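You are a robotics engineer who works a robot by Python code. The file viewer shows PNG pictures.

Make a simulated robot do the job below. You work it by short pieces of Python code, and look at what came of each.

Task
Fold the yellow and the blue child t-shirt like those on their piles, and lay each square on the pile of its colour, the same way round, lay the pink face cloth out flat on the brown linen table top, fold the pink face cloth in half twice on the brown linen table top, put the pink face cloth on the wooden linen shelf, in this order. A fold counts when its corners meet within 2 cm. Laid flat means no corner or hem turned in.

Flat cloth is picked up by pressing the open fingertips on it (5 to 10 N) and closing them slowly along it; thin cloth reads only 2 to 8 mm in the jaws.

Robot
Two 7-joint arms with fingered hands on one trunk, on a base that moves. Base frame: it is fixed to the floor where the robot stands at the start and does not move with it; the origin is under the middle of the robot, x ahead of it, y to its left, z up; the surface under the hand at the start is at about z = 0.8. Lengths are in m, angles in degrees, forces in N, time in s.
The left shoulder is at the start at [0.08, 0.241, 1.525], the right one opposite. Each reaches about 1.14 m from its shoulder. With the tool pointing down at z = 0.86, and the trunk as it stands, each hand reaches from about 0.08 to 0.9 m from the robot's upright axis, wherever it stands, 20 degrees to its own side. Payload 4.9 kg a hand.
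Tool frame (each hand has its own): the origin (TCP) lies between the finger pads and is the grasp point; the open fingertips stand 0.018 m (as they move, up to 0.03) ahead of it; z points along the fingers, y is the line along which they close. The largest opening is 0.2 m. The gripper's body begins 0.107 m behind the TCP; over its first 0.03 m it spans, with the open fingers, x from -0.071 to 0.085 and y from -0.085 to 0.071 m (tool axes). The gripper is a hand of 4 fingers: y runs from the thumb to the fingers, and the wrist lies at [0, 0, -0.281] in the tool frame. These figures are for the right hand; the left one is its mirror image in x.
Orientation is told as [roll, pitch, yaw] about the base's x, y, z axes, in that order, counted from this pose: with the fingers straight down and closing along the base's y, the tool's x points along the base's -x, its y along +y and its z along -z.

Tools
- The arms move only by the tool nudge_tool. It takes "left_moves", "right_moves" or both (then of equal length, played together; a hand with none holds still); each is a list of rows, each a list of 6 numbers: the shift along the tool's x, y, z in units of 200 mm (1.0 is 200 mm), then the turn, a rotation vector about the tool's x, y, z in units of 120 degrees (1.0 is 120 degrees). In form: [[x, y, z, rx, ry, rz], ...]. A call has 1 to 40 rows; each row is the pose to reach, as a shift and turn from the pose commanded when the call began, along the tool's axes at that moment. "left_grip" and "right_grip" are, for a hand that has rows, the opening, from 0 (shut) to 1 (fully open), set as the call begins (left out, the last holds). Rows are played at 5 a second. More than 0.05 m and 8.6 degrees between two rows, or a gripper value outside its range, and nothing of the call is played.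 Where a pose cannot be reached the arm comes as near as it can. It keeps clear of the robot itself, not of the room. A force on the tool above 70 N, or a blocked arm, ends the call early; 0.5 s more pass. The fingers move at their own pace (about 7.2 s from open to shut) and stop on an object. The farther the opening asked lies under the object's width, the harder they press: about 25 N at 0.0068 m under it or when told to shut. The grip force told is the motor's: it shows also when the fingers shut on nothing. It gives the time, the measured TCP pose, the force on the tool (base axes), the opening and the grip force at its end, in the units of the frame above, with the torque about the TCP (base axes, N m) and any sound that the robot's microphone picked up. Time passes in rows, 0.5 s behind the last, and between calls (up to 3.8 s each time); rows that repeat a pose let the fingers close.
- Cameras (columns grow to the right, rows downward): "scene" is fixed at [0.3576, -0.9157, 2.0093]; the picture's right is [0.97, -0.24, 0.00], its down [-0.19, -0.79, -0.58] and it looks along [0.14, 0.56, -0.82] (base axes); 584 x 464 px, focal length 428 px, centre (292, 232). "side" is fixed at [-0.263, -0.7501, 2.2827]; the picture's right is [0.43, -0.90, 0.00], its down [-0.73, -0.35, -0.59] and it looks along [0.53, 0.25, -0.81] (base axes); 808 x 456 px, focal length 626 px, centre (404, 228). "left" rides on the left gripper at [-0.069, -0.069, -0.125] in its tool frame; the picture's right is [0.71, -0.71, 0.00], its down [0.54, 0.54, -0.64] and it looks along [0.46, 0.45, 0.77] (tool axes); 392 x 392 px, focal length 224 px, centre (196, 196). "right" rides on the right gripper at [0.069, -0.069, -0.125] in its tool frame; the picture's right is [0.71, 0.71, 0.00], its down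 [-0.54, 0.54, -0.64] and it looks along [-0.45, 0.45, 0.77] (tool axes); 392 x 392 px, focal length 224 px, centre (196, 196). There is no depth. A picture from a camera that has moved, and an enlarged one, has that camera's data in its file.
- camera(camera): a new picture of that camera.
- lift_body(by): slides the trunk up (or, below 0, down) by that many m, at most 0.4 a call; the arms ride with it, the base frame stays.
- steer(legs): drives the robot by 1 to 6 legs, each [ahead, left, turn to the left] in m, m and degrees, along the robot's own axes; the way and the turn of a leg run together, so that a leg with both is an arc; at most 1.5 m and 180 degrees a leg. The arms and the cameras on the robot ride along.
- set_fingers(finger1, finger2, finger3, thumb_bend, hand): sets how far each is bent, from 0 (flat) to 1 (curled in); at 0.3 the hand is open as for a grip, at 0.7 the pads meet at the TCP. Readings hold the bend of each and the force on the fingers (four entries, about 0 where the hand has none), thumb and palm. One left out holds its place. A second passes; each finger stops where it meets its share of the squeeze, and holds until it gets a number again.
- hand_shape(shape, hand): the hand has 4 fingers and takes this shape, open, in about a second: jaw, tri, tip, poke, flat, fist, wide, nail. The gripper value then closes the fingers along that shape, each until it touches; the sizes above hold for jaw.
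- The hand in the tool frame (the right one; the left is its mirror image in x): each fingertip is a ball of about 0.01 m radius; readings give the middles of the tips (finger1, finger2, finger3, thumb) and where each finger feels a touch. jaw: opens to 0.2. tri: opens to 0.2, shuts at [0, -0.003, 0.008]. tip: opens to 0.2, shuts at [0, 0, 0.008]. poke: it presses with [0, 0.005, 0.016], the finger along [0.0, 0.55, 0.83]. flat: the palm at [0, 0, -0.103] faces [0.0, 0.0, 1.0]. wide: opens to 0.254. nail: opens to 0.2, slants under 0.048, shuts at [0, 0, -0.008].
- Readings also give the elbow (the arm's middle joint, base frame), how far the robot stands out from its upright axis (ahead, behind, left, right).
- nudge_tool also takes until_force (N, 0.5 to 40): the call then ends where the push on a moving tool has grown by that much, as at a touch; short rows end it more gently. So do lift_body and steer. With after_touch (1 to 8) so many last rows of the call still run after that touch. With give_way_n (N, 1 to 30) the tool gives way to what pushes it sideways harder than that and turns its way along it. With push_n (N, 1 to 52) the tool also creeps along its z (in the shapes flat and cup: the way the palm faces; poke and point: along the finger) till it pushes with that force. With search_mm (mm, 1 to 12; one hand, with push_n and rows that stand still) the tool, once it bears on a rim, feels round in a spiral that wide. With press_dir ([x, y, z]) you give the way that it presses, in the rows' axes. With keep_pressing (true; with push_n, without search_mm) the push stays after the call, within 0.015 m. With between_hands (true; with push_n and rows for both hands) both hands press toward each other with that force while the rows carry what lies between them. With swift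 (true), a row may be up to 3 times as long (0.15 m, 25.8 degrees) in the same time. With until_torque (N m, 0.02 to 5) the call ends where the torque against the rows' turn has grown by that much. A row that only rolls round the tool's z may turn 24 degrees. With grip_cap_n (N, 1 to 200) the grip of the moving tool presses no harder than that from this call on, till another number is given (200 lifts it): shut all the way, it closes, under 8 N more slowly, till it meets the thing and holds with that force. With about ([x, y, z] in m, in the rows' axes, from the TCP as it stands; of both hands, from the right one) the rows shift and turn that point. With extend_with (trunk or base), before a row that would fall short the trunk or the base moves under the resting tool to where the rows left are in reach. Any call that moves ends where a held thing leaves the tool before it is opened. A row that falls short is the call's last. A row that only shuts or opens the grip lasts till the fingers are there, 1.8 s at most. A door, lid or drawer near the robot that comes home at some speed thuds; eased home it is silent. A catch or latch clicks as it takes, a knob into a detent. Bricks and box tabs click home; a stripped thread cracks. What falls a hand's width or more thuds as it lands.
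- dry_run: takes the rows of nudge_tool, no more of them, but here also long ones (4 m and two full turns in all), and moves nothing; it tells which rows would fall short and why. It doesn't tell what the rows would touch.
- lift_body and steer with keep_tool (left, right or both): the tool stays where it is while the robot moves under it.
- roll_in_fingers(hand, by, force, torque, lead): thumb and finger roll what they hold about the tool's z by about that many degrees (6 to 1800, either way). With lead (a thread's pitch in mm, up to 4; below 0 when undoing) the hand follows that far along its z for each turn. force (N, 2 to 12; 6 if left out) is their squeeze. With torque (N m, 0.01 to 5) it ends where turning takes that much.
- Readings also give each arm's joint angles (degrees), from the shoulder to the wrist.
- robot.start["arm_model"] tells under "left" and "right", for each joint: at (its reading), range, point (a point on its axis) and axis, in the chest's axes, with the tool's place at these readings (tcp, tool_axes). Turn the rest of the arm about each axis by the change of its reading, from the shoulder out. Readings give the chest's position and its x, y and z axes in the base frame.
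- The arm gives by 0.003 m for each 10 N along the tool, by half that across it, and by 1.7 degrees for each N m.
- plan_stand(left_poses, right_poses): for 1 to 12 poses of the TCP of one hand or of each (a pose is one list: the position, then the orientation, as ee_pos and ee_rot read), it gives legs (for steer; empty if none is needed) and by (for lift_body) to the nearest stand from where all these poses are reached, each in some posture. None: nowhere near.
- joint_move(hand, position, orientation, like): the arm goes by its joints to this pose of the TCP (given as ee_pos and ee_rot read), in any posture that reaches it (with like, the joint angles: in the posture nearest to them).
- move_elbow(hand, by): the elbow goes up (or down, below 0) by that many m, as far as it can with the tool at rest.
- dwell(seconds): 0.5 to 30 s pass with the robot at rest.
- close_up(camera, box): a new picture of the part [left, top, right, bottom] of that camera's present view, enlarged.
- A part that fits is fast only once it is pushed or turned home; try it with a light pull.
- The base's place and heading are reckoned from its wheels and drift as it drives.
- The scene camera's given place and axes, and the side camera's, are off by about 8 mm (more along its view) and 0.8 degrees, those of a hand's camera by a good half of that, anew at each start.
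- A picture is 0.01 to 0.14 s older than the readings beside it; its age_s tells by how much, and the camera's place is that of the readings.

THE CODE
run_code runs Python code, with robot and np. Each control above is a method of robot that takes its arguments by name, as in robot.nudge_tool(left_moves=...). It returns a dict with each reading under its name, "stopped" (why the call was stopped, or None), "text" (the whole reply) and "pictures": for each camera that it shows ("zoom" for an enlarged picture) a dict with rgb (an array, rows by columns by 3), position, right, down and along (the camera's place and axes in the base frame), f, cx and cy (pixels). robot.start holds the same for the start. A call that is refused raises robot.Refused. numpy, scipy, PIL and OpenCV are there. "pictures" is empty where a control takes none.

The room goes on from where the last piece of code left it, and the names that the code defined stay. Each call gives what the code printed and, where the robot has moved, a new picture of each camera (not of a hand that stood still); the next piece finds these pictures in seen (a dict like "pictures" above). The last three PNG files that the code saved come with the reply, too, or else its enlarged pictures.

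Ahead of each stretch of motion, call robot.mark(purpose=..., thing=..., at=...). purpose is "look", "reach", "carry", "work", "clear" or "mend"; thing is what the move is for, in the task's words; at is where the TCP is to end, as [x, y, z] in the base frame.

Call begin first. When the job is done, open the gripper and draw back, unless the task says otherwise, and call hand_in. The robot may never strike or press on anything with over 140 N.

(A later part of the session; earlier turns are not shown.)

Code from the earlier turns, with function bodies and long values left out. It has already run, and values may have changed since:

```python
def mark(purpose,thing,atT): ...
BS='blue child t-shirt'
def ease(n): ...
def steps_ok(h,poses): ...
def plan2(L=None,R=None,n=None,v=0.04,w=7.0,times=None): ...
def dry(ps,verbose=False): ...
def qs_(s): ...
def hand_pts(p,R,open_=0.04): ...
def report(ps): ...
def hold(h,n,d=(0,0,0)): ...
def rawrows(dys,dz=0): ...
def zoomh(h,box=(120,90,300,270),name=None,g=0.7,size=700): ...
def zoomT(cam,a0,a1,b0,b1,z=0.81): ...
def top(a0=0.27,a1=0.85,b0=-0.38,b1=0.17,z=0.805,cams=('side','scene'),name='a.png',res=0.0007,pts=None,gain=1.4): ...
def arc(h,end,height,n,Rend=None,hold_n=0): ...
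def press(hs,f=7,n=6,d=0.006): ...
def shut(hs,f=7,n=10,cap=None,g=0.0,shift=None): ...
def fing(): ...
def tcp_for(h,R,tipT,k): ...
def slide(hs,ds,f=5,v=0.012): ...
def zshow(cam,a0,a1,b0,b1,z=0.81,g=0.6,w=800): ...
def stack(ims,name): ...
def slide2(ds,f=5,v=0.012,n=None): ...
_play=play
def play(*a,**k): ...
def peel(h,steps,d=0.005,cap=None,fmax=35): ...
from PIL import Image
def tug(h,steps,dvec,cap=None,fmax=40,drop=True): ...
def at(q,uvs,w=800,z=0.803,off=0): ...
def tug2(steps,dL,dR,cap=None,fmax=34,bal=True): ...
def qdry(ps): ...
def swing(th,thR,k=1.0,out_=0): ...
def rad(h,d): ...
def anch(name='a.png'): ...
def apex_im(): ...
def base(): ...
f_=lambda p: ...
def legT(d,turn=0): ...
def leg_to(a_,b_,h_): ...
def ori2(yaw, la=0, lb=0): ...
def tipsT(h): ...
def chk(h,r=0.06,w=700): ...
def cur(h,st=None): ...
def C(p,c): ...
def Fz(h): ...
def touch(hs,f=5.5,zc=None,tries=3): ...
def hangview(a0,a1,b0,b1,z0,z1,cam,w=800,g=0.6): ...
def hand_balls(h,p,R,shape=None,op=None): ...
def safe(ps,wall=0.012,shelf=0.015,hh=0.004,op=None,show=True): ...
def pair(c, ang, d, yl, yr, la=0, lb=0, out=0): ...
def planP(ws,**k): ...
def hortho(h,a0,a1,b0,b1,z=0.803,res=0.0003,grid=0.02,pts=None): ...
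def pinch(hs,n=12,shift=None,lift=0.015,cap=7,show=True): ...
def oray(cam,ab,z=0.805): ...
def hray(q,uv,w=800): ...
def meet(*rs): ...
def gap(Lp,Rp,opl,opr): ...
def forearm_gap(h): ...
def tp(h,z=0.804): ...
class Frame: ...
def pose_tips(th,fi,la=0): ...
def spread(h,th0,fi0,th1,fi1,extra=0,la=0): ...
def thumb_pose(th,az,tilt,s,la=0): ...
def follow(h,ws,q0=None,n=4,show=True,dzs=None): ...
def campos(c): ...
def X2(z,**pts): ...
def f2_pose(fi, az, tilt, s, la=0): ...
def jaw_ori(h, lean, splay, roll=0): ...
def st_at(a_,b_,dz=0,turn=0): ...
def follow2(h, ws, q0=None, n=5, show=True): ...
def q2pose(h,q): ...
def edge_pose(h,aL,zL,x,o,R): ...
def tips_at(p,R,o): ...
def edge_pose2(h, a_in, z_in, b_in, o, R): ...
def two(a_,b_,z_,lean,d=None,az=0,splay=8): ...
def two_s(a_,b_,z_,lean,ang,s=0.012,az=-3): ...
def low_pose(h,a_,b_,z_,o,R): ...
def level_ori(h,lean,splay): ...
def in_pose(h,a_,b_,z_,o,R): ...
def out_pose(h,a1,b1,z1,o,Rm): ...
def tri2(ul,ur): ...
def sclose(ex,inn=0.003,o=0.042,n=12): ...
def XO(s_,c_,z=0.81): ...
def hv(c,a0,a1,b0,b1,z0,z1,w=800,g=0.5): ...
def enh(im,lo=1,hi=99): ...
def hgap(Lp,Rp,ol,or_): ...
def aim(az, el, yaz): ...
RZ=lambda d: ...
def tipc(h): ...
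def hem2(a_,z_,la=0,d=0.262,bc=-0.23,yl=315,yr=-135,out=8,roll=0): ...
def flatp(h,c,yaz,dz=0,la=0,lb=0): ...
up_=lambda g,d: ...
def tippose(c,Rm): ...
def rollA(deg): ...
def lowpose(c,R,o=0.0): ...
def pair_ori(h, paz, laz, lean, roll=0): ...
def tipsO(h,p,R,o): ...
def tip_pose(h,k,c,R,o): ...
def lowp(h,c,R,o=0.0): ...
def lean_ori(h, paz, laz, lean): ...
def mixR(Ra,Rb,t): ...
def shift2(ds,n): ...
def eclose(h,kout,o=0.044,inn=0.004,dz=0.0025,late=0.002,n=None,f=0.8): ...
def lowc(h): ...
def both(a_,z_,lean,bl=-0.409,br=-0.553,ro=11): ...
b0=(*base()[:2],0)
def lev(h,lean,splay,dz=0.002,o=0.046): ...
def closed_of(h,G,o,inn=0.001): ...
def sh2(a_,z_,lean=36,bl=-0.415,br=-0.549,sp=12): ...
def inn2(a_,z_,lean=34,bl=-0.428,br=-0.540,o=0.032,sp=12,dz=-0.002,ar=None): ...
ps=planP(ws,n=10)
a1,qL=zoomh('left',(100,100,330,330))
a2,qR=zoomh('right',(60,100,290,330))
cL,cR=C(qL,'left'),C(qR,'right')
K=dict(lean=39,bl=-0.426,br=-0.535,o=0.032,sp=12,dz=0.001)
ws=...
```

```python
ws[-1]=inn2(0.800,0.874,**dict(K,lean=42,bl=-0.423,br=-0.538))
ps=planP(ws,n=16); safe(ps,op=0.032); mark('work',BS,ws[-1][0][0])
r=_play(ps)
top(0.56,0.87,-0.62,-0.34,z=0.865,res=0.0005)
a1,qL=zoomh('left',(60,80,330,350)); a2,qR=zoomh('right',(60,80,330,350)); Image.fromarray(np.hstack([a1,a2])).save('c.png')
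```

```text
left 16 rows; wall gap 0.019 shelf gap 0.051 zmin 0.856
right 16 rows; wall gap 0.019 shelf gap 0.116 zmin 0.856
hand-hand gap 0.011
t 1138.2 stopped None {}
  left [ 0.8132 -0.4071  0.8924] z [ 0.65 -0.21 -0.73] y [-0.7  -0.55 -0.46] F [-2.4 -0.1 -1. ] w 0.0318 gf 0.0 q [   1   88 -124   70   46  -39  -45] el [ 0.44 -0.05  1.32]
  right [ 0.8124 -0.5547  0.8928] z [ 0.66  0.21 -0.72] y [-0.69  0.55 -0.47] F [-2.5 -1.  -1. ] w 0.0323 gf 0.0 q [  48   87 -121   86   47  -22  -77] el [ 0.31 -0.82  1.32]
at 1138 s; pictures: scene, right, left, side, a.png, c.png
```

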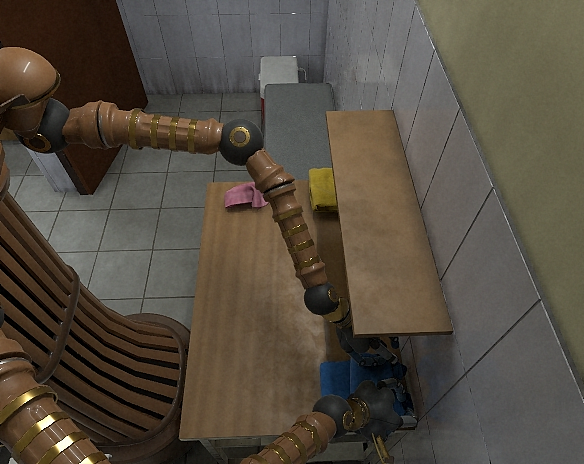

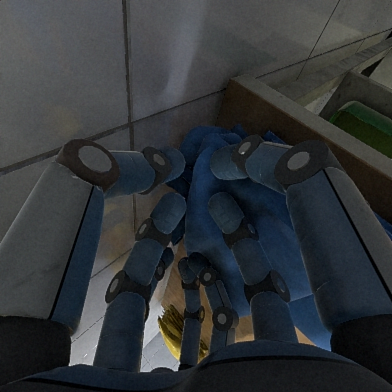

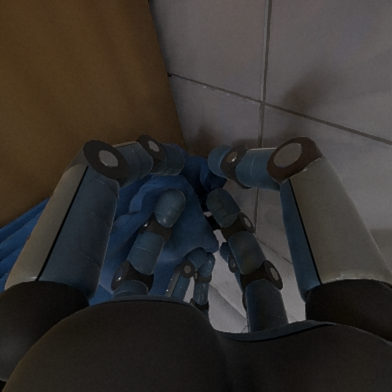

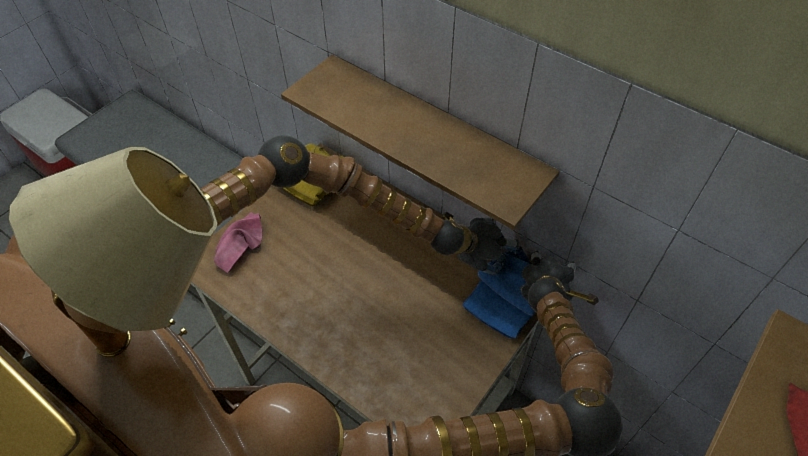

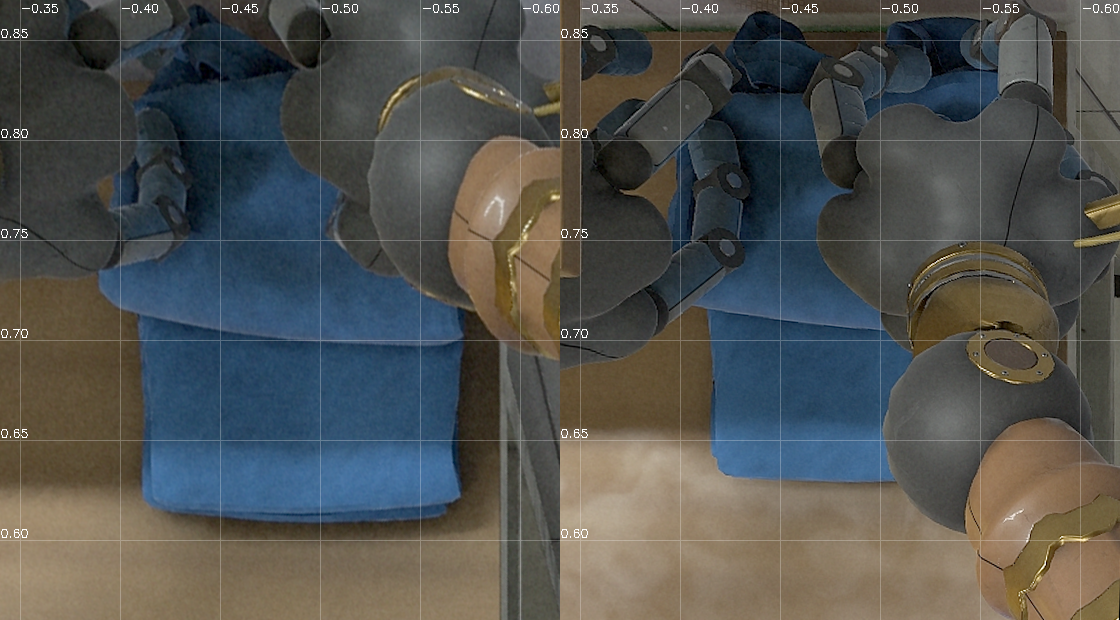

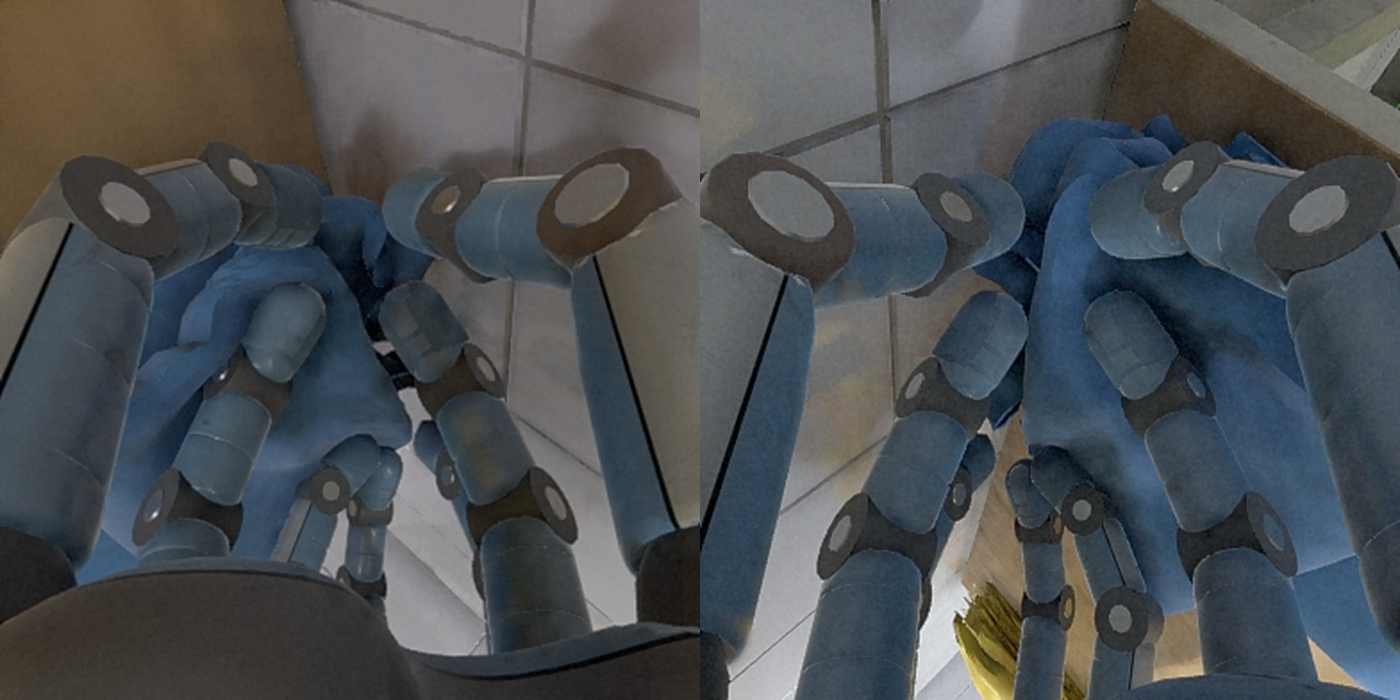

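```python
print(tipsT('left').round(4));print(tipsT('right').round(4))
a1,qL=zoomh('left',(0,120,260,380),g=0.55); a2,qR=zoomh('right',(150,90,390,330),g=0.55); Image.fromarray(np.hstack([a1,a2])).save('c.png')
a1,q1=zshow('scene',0.68,0.87,-0.58,-0.38,z=0.85,g=0.45,w=900); Image.fromarray(a1).save('a.png')
a2,q2=zshow('side',0.68,0.87,-0.58,-0.38,z=0.85,g=0.45,w=1000); Image.fromarray(a2).save('b.png')
```

```text
[[ 0.8108 -0.388   0.8734]
 [ 0.8003 -0.4233  0.8753]
 [ 0.8266 -0.4297  0.8996]
 [ 0.8365 -0.3943  0.8989]]
[[ 0.8092 -0.5741  0.8733]
 [ 0.8001 -0.5386  0.8752]
 [ 0.8254 -0.5319  0.9004]
 [ 0.835  -0.5679  0.8991]]
at 1138 s; pictures: c.png, a.png, b.png
```

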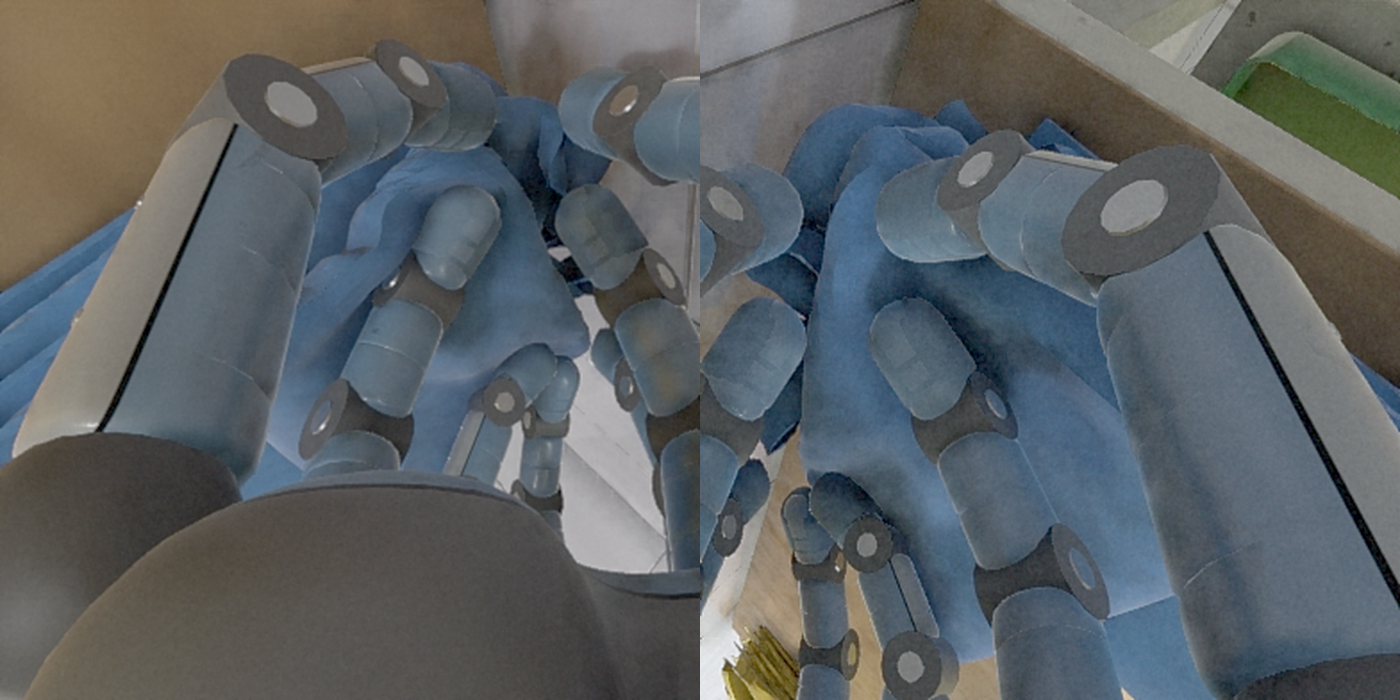

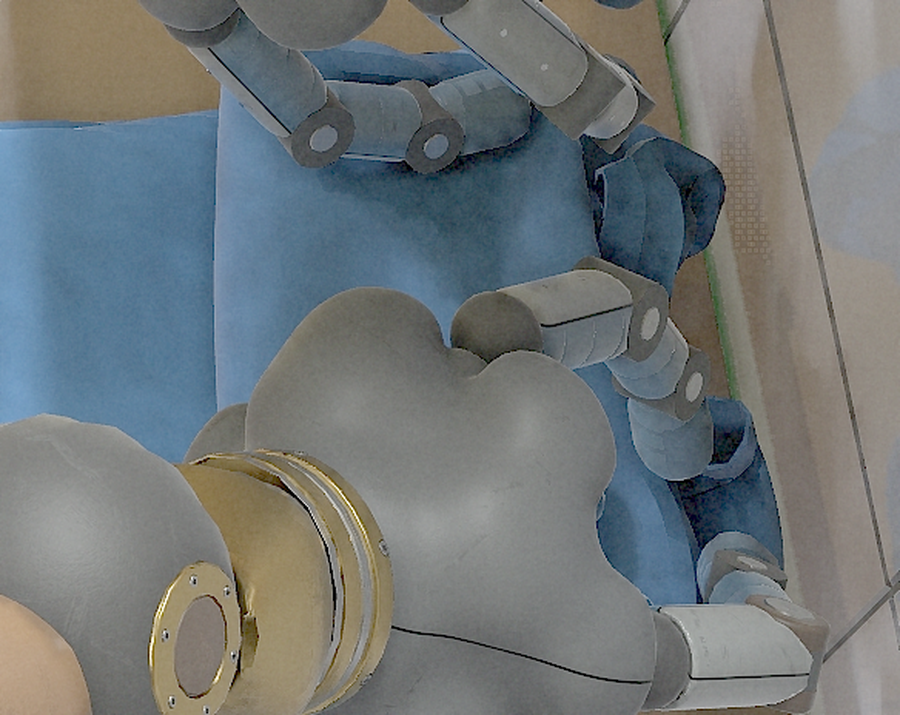

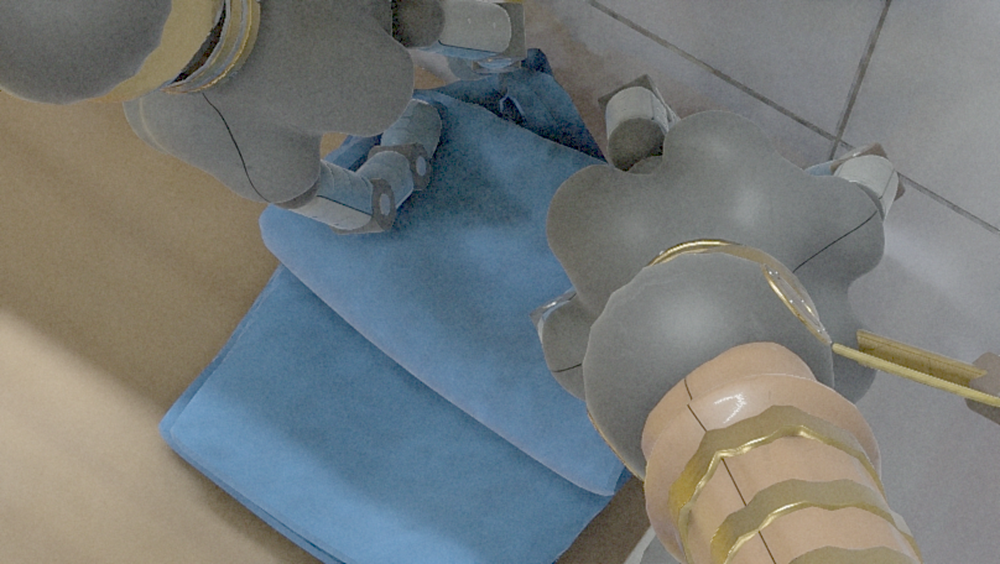

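```python
imL=hortho('left',0.69,0.87,-0.50,-0.35,z=0.865,res=0.0003); imR=hortho('right',0.69,0.87,-0.61,-0.46,z=0.865,res=0.0003); Image.fromarray(np.hstack([imL,imR])).save('b.png')
a1,qL=zoomh('left',(110,130,230,250),g=0.55); a2,qR=zoomh('right',(180,110,300,230),g=0.55); Image.fromarray(np.hstack([a1,a2])).save('c.png')
```

```text
at 1138 s; pictures: b.png, c.png
```

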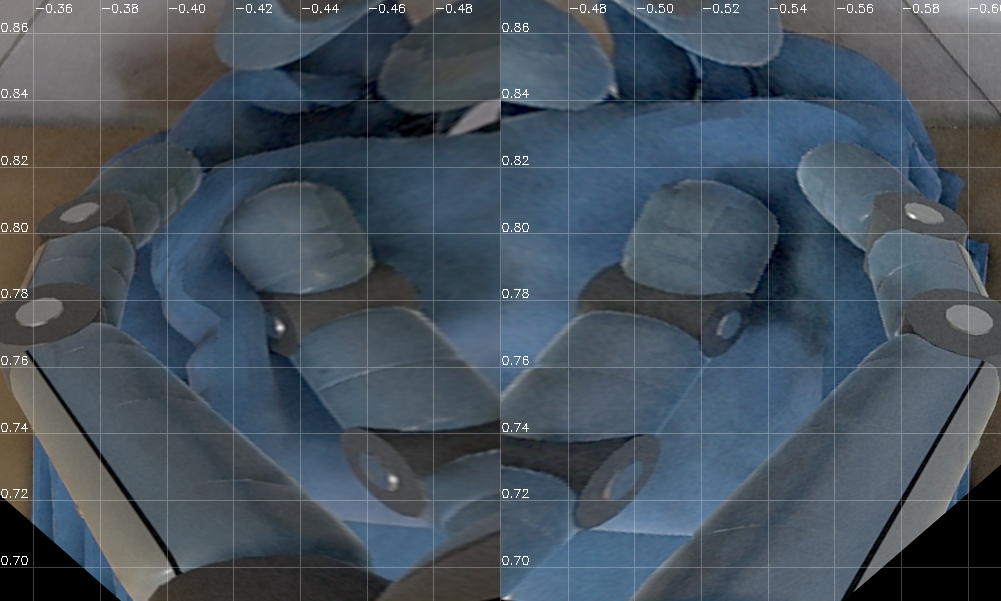

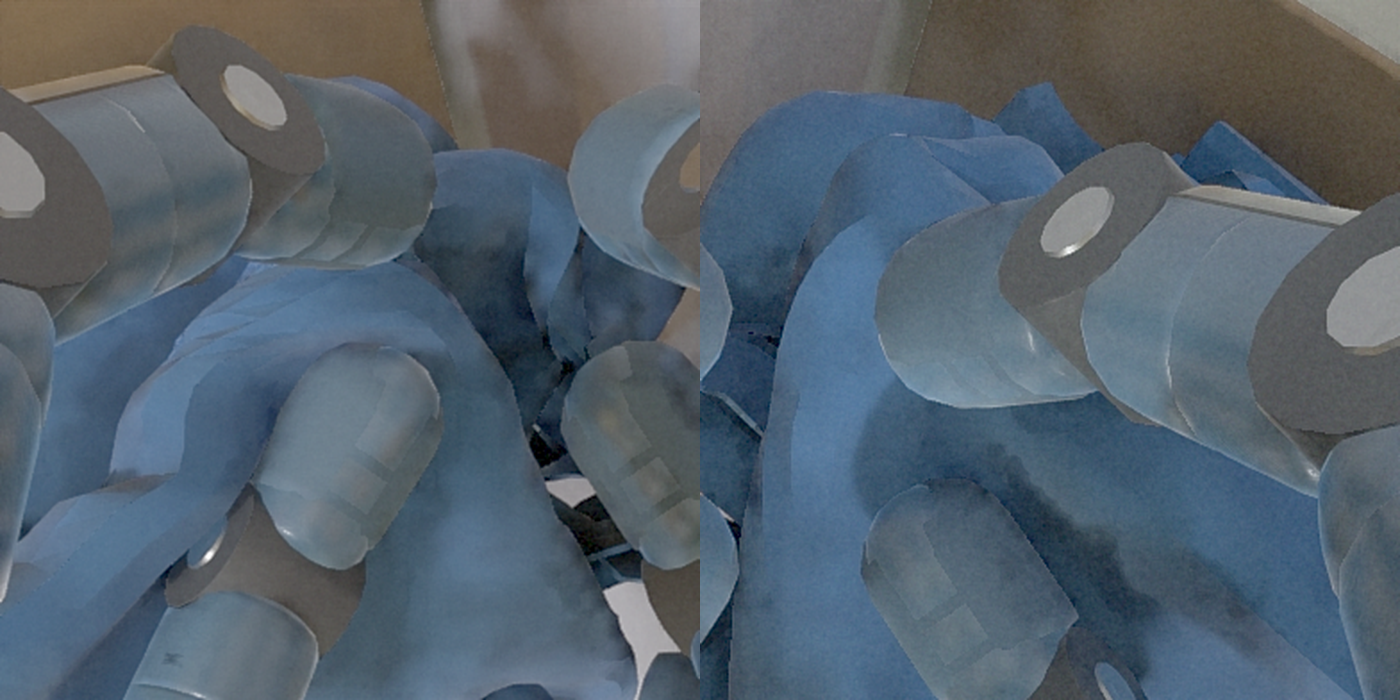

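```python
o=0.044
G=inn2(0.791,0.8645,lean=39,bl=-0.425,br=-0.541,o=o,sp=12,dz=0.002)
print(tipsO('left',*G[0],o).round(3),tipsO('right',*G[1],o).round(3),hgap(*G,o,o))
G1=inn2(0.795,0.874,lean=40,bl=-0.424,br=-0.540,o=o,sp=12,dz=0.001)
ps=planP([G1,G],n=7); safe(ps,op=o,wall=0.008); mark('mend',BS,G[0][0])
r=_play(ps,lg=o/0.2,rg_=o/0.2)
a1,qL=zoomh('left',(60,100,260,300),g=0.55); a2,qR=zoomh('right',(130,100,330,300),g=0.55); Image.fromarray(np.hstack([a1,a2])).save('c.png')
```

```text
[[ 0.803 -0.381  0.862]
 [ 0.791 -0.425  0.864]
 [ 0.825 -0.433  0.894]
 [ 0.837 -0.39   0.892]] [[ 0.803 -0.585  0.862]
 [ 0.791 -0.541  0.864]
 [ 0.825 -0.533  0.894]
 [ 0.837 -0.576  0.892]] 0.023129303620532976
left 7 rows; wall gap 0.015 shelf gap 0.039 zmin 0.853
right 7 rows; wall gap 0.015 shelf gap 0.114 zmin 0.853
hand-hand gap 0.017
t 1140.0 stopped None {}
  left [ 0.8089 -0.4053  0.8841] z [ 0.62 -0.2  -0.76] y [-0.71 -0.55 -0.43] F [-2.1  0.1 -0.1] w 0.0433 gf 0.1 q [   0   88 -125   68   51  -38  -48] el [ 0.44 -0.06  1.32]
  right [ 0.8096 -0.5607  0.8843] z [ 0.62  0.21 -0.76] y [-0.71  0.56 -0.43] F [-1.8 -1.8  1.1] w 0.0438 gf 0.0 q [  46   90 -125   84   55  -20  -80] el [ 0.33 -0.81  1.34]
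at 1140 s; pictures: scene, right, left, side, c.png
```

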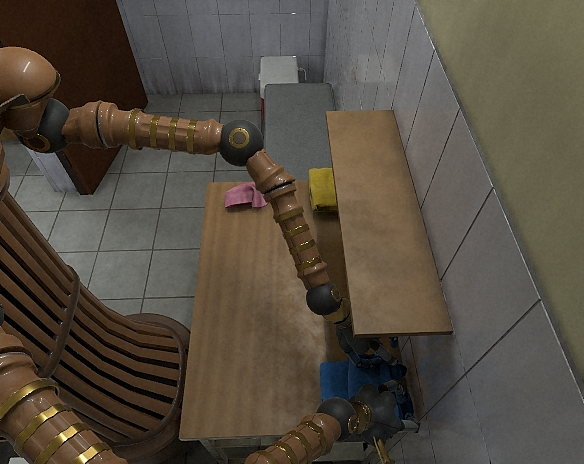

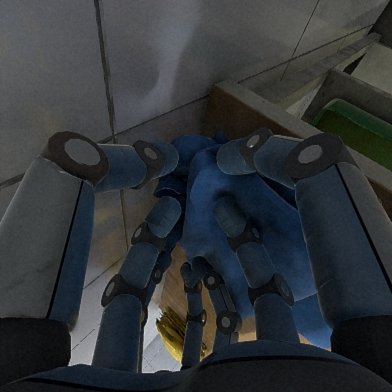

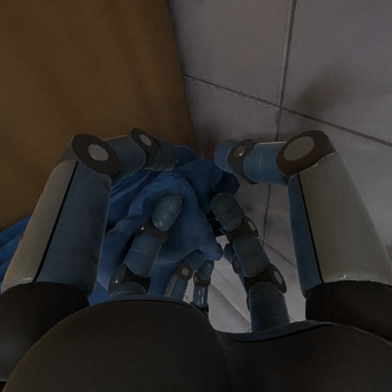

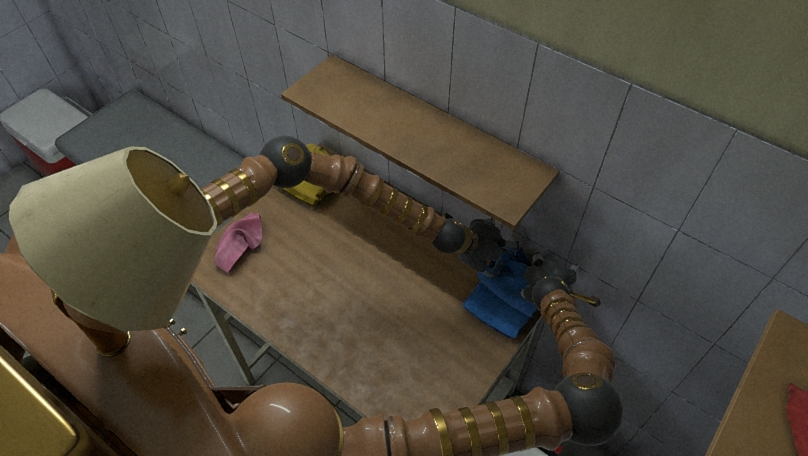

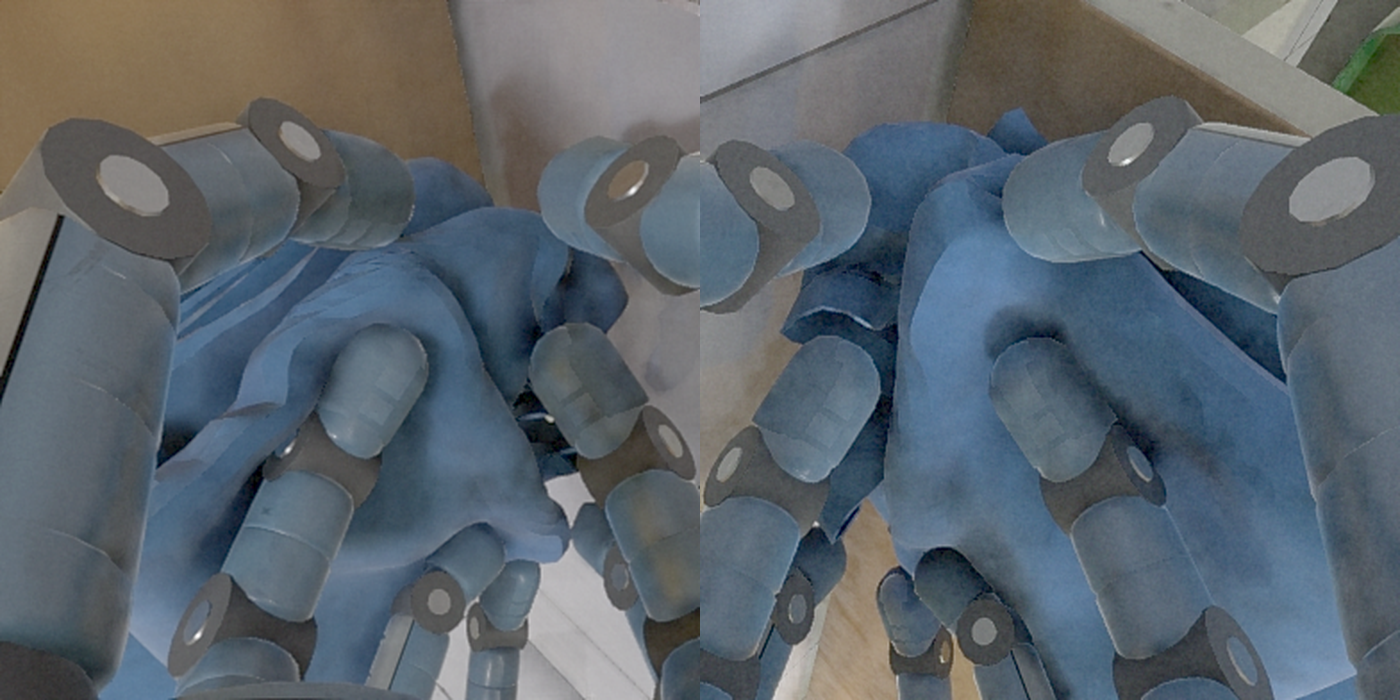

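```python
ps={h:eclose(h,0,o=o,inn=0.003,dz=0.0,late=0.004,f=1.0) for h in('left','right')}
r=_play(ps,lg=0,rg_=0,grip_cap_n=8)
print(tipsT('left').round(4));print(tipsT('right').round(4))
bl,br=lowc('left')[1],lowc('right')[1]; print(bl,br)
ws=[sh2(0.790,0.885,39,bl,br),sh2(0.778,0.905,39,bl,br)]
ps=planP(ws,n=6); safe(ps)
r=_play(ps)
a1,qL=zoomh('left',(0,60,330,390),g=0.55); a2,qR=zoomh('right',(60,60,390,390),g=0.55); Image.fromarray(np.hstack([a1,a2])).save('c.png')
a1,q1=zshow('scene',0.68,0.87,-0.58,-0.38,z=0.85,g=0.45,w=900); Image.fromarray(a1).save('a.png')
a2,q2=zshow('side',0.68,0.87,-0.58,-0.38,z=0.85,g=0.45,w=1000); Image.fromarray(a2).save('b.png')
```

```text
t 1142.7 stopped None {}
  left [ 0.798  -0.4054  0.8792] z [ 0.62 -0.2  -0.76] y [-0.71 -0.55 -0.43] F [-0.7 -0.1 -2.3] w 0.0 gf 8.0 q [   1   88 -125   70   49  -39  -46] el [ 0.44 -0.05  1.32]
  right [ 0.7976 -0.5602  0.879 ] z [ 0.62  0.21 -0.76] y [-0.71  0.56 -0.43] F [-0.9 -2.4  0.7] w 0.0 gf 8.0 q [  47   89 -124   86   52  -22  -78] el [ 0.32 -0.81  1.33]
[[ 0.8021 -0.4016  0.8638]
 [ 0.7965 -0.4146  0.8651]
 [ 0.8079 -0.4172  0.8743]
 [ 0.8116 -0.4031  0.8736]]
[[ 0.799  -0.5688  0.8646]
 [ 0.7951 -0.5497  0.866 ]
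 [ 0.8058 -0.5506  0.8752]
 [ 0.8107 -0.5636  0.8754]]
-0.4081252598466516 -0.559246119236872
left 6 rows; wall gap 0.043 shelf gap 0.040 zmin 0.859
right 6 rows; wall gap 0.043 shelf gap 0.115 zmin 0.859
hand-hand gap 0.029
t 1144.4 stopped None {}
  left [ 0.7781 -0.4079  0.9184] z [ 0.62 -0.21 -0.76] y [-0.73 -0.52 -0.44] F [-1.  -0.2 -2.7] w 0.0 gf 3.2 q [   2   92 -125   78   49  -42  -45] el [ 0.44 -0.04  1.35]
  right [ 0.7786 -0.5593  0.9184] z [ 0.61  0.21 -0.76] y [-0.73  0.52 -0.44] F [-0.4 -2.2 -2.1] w 0.0 gf 8.3 q [  50   93 -123   93   52  -23  -78] el [ 0.31 -0.83  1.36]
at 1145 s; pictures: scene, right, left, side, c.png, a.png, b.png
```

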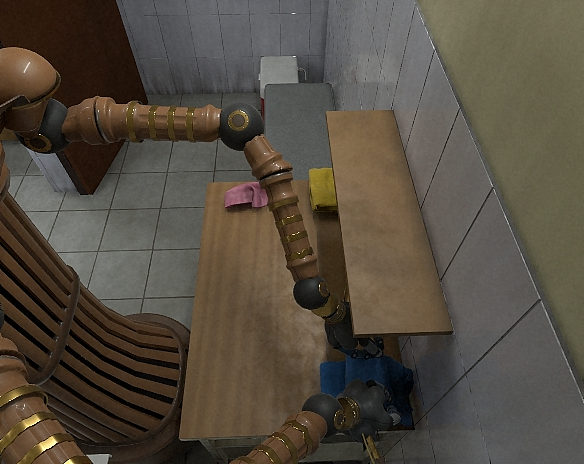

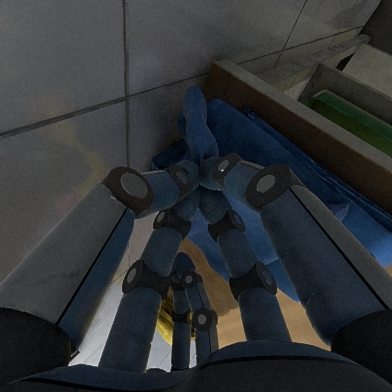

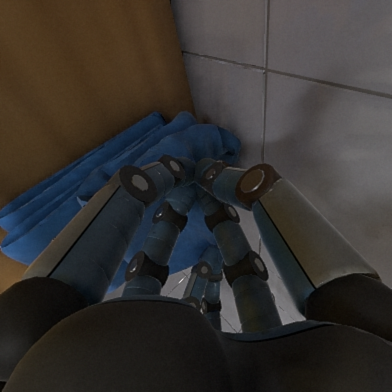

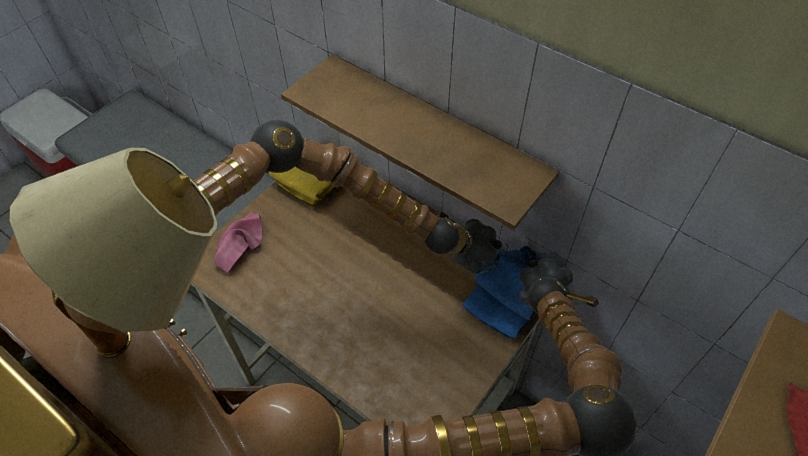

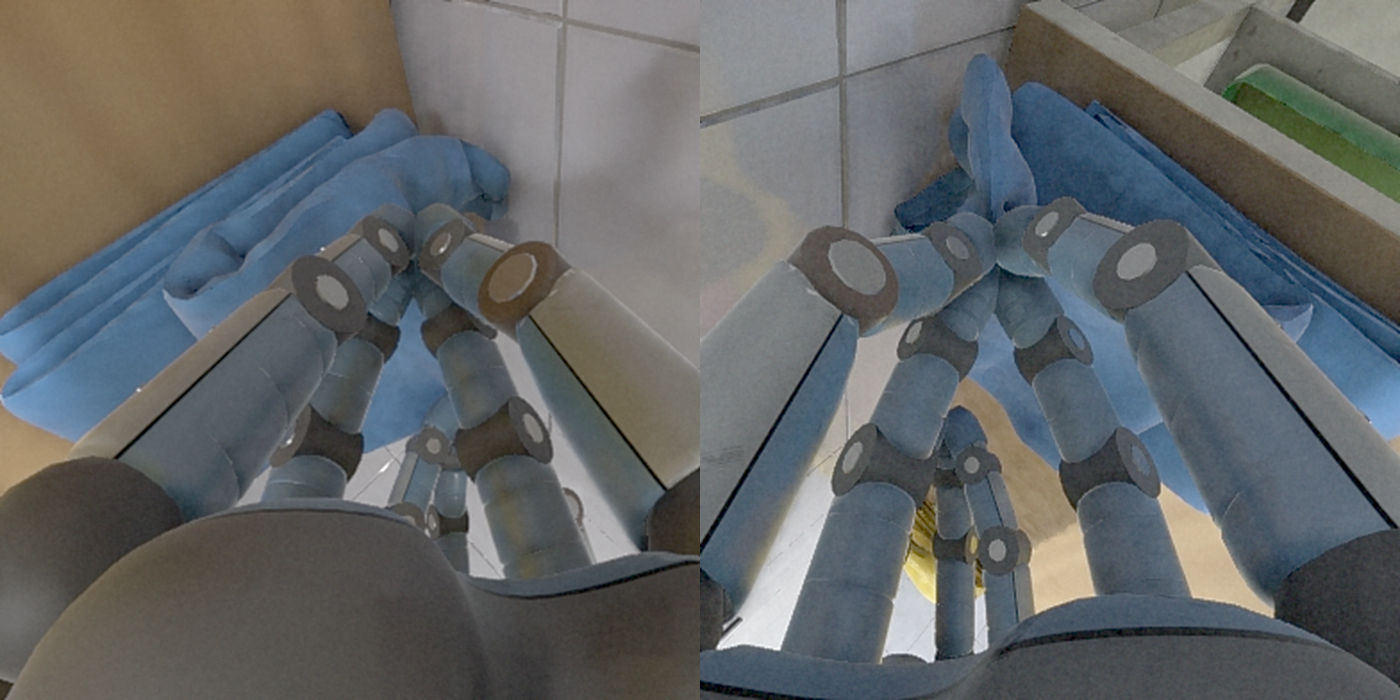

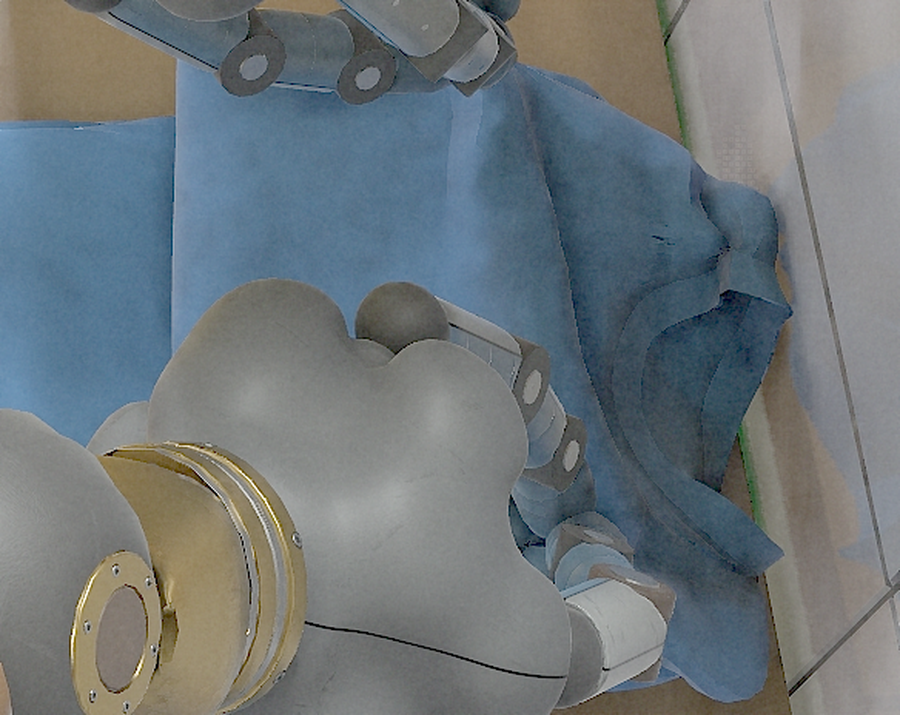

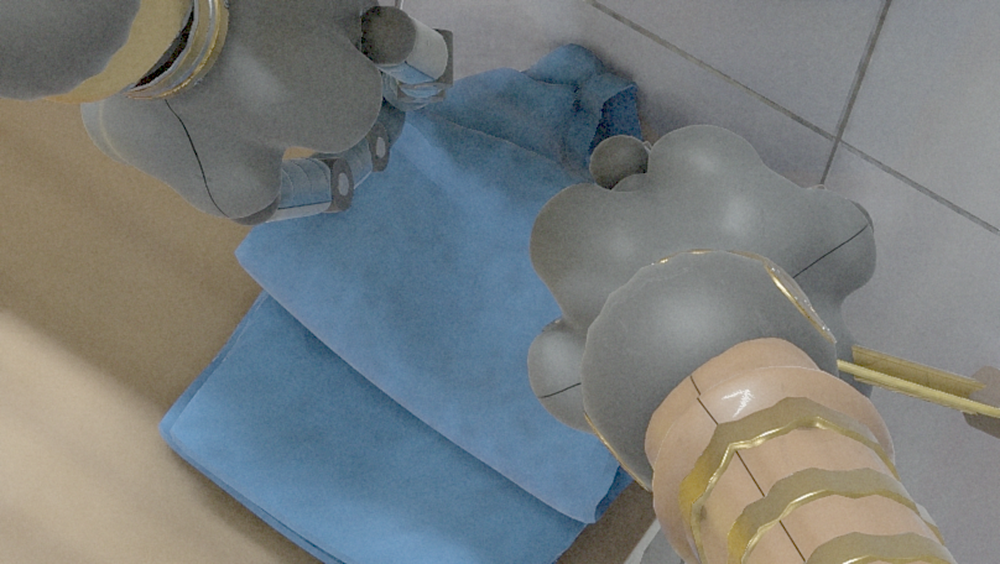

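```python
imL=hortho('left',0.66,0.87,-0.52,-0.35,z=0.862,res=0.0003); Image.fromarray(imL).save('b.png')
top(0.62,0.87,-0.60,-0.35,z=0.862,res=0.0004,gain=2.0)
a1,qL=zoomh('left',(50,90,250,290),g=0.55,size=900,name='c.png')
print(tipsT('left').round(4))
```

```text
[[ 0.7823 -0.4018  0.9038]
 [ 0.7759 -0.4171  0.9055]
 [ 0.7876 -0.4198  0.9138]
 [ 0.7931 -0.4043  0.9144]]
at 1145 s; pictures: b.png, a.png, c.png
```

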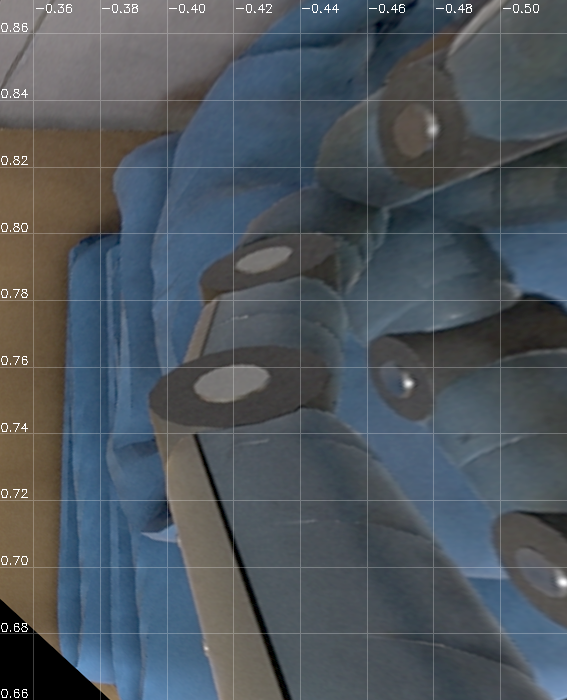

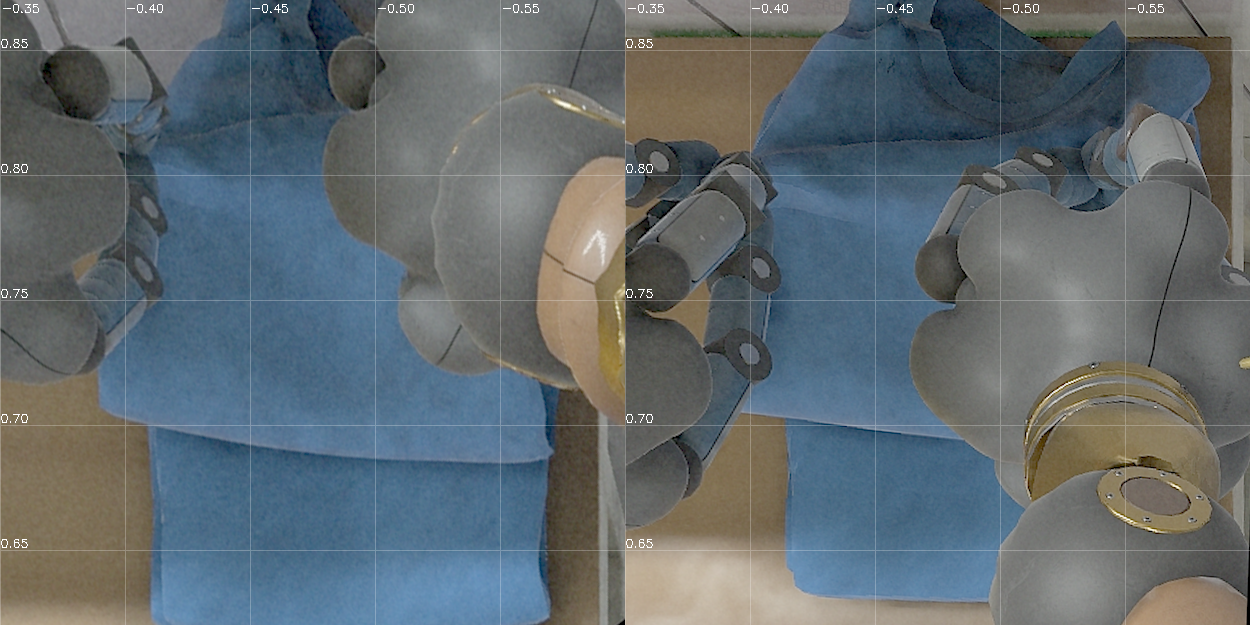

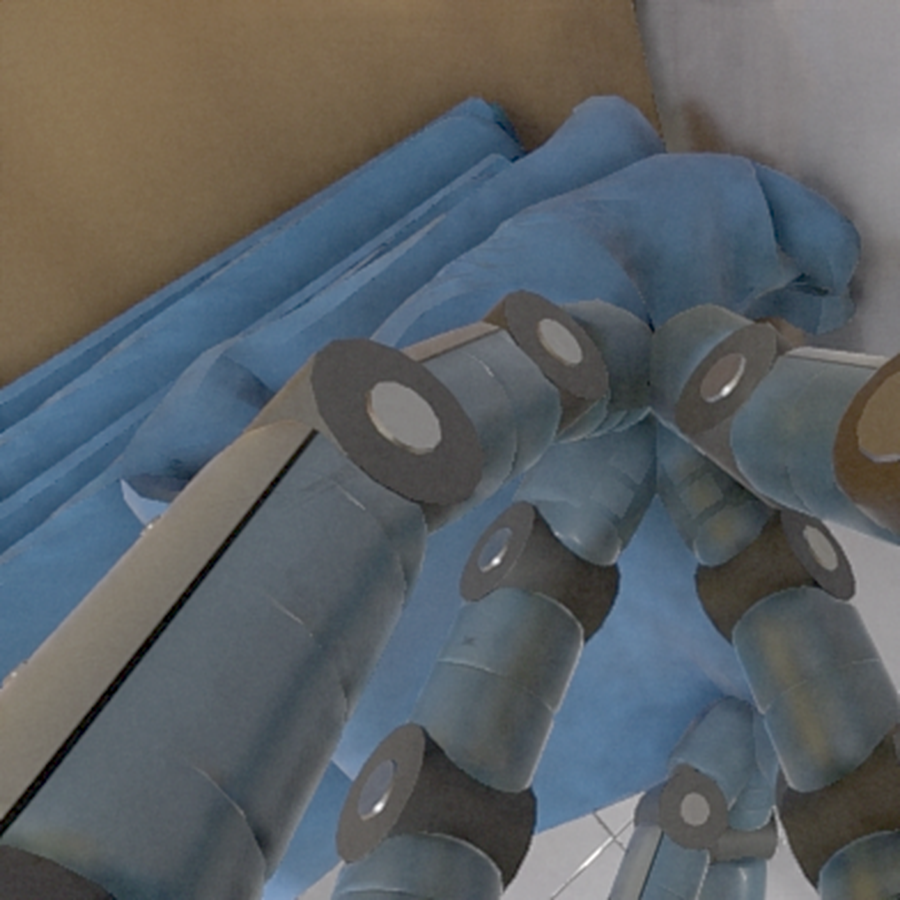

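```python
ws=[sh2(0.748,0.922,38,bl,br)]
ps=planP(ws,n=5); safe(ps)
r=_play(ps)
print(tipsT('left').round(4))
top(0.62,0.87,-0.60,-0.35,z=0.88,res=0.0004,gain=2.0)
a1,qL=zoomh('left',(0,60,330,390),g=0.55); a2,qR=zoomh('right',(60,60,390,390),g=0.55); Image.fromarray(np.hstack([a1,a2])).save('c.png')
```

```text
left 5 rows; wall gap 0.065 shelf gap 0.043 zmin 0.896
right 5 rows; wall gap 0.064 shelf gap 0.100 zmin 0.896
hand-hand gap 0.028
t 1146.4 stopped None {}
  left [ 0.7488 -0.4076  0.9357] z [ 0.6  -0.21 -0.77] y [-0.74 -0.52 -0.43] F [-0.9  0.  -2.1] w 0.0 gf 3.7 q [   4   94 -123   84   50  -45  -43] el [ 0.44 -0.03  1.37]
  right [ 0.7482 -0.5587  0.9362] z [ 0.6   0.21 -0.77] y [-0.73  0.52 -0.43] F [-1.3 -0.6 -1.9] w 0.0 gf 7.7 q [  53   95 -122   99   51  -26  -76] el [ 0.29 -0.84  1.38]
[[ 0.7507 -0.4005  0.9235]
 [ 0.7458 -0.4155  0.9238]
 [ 0.7588 -0.4192  0.9335]
 [ 0.7616 -0.4041  0.9334]]
at 1147 s; pictures: scene, right, left, side, a.png, c.png
```

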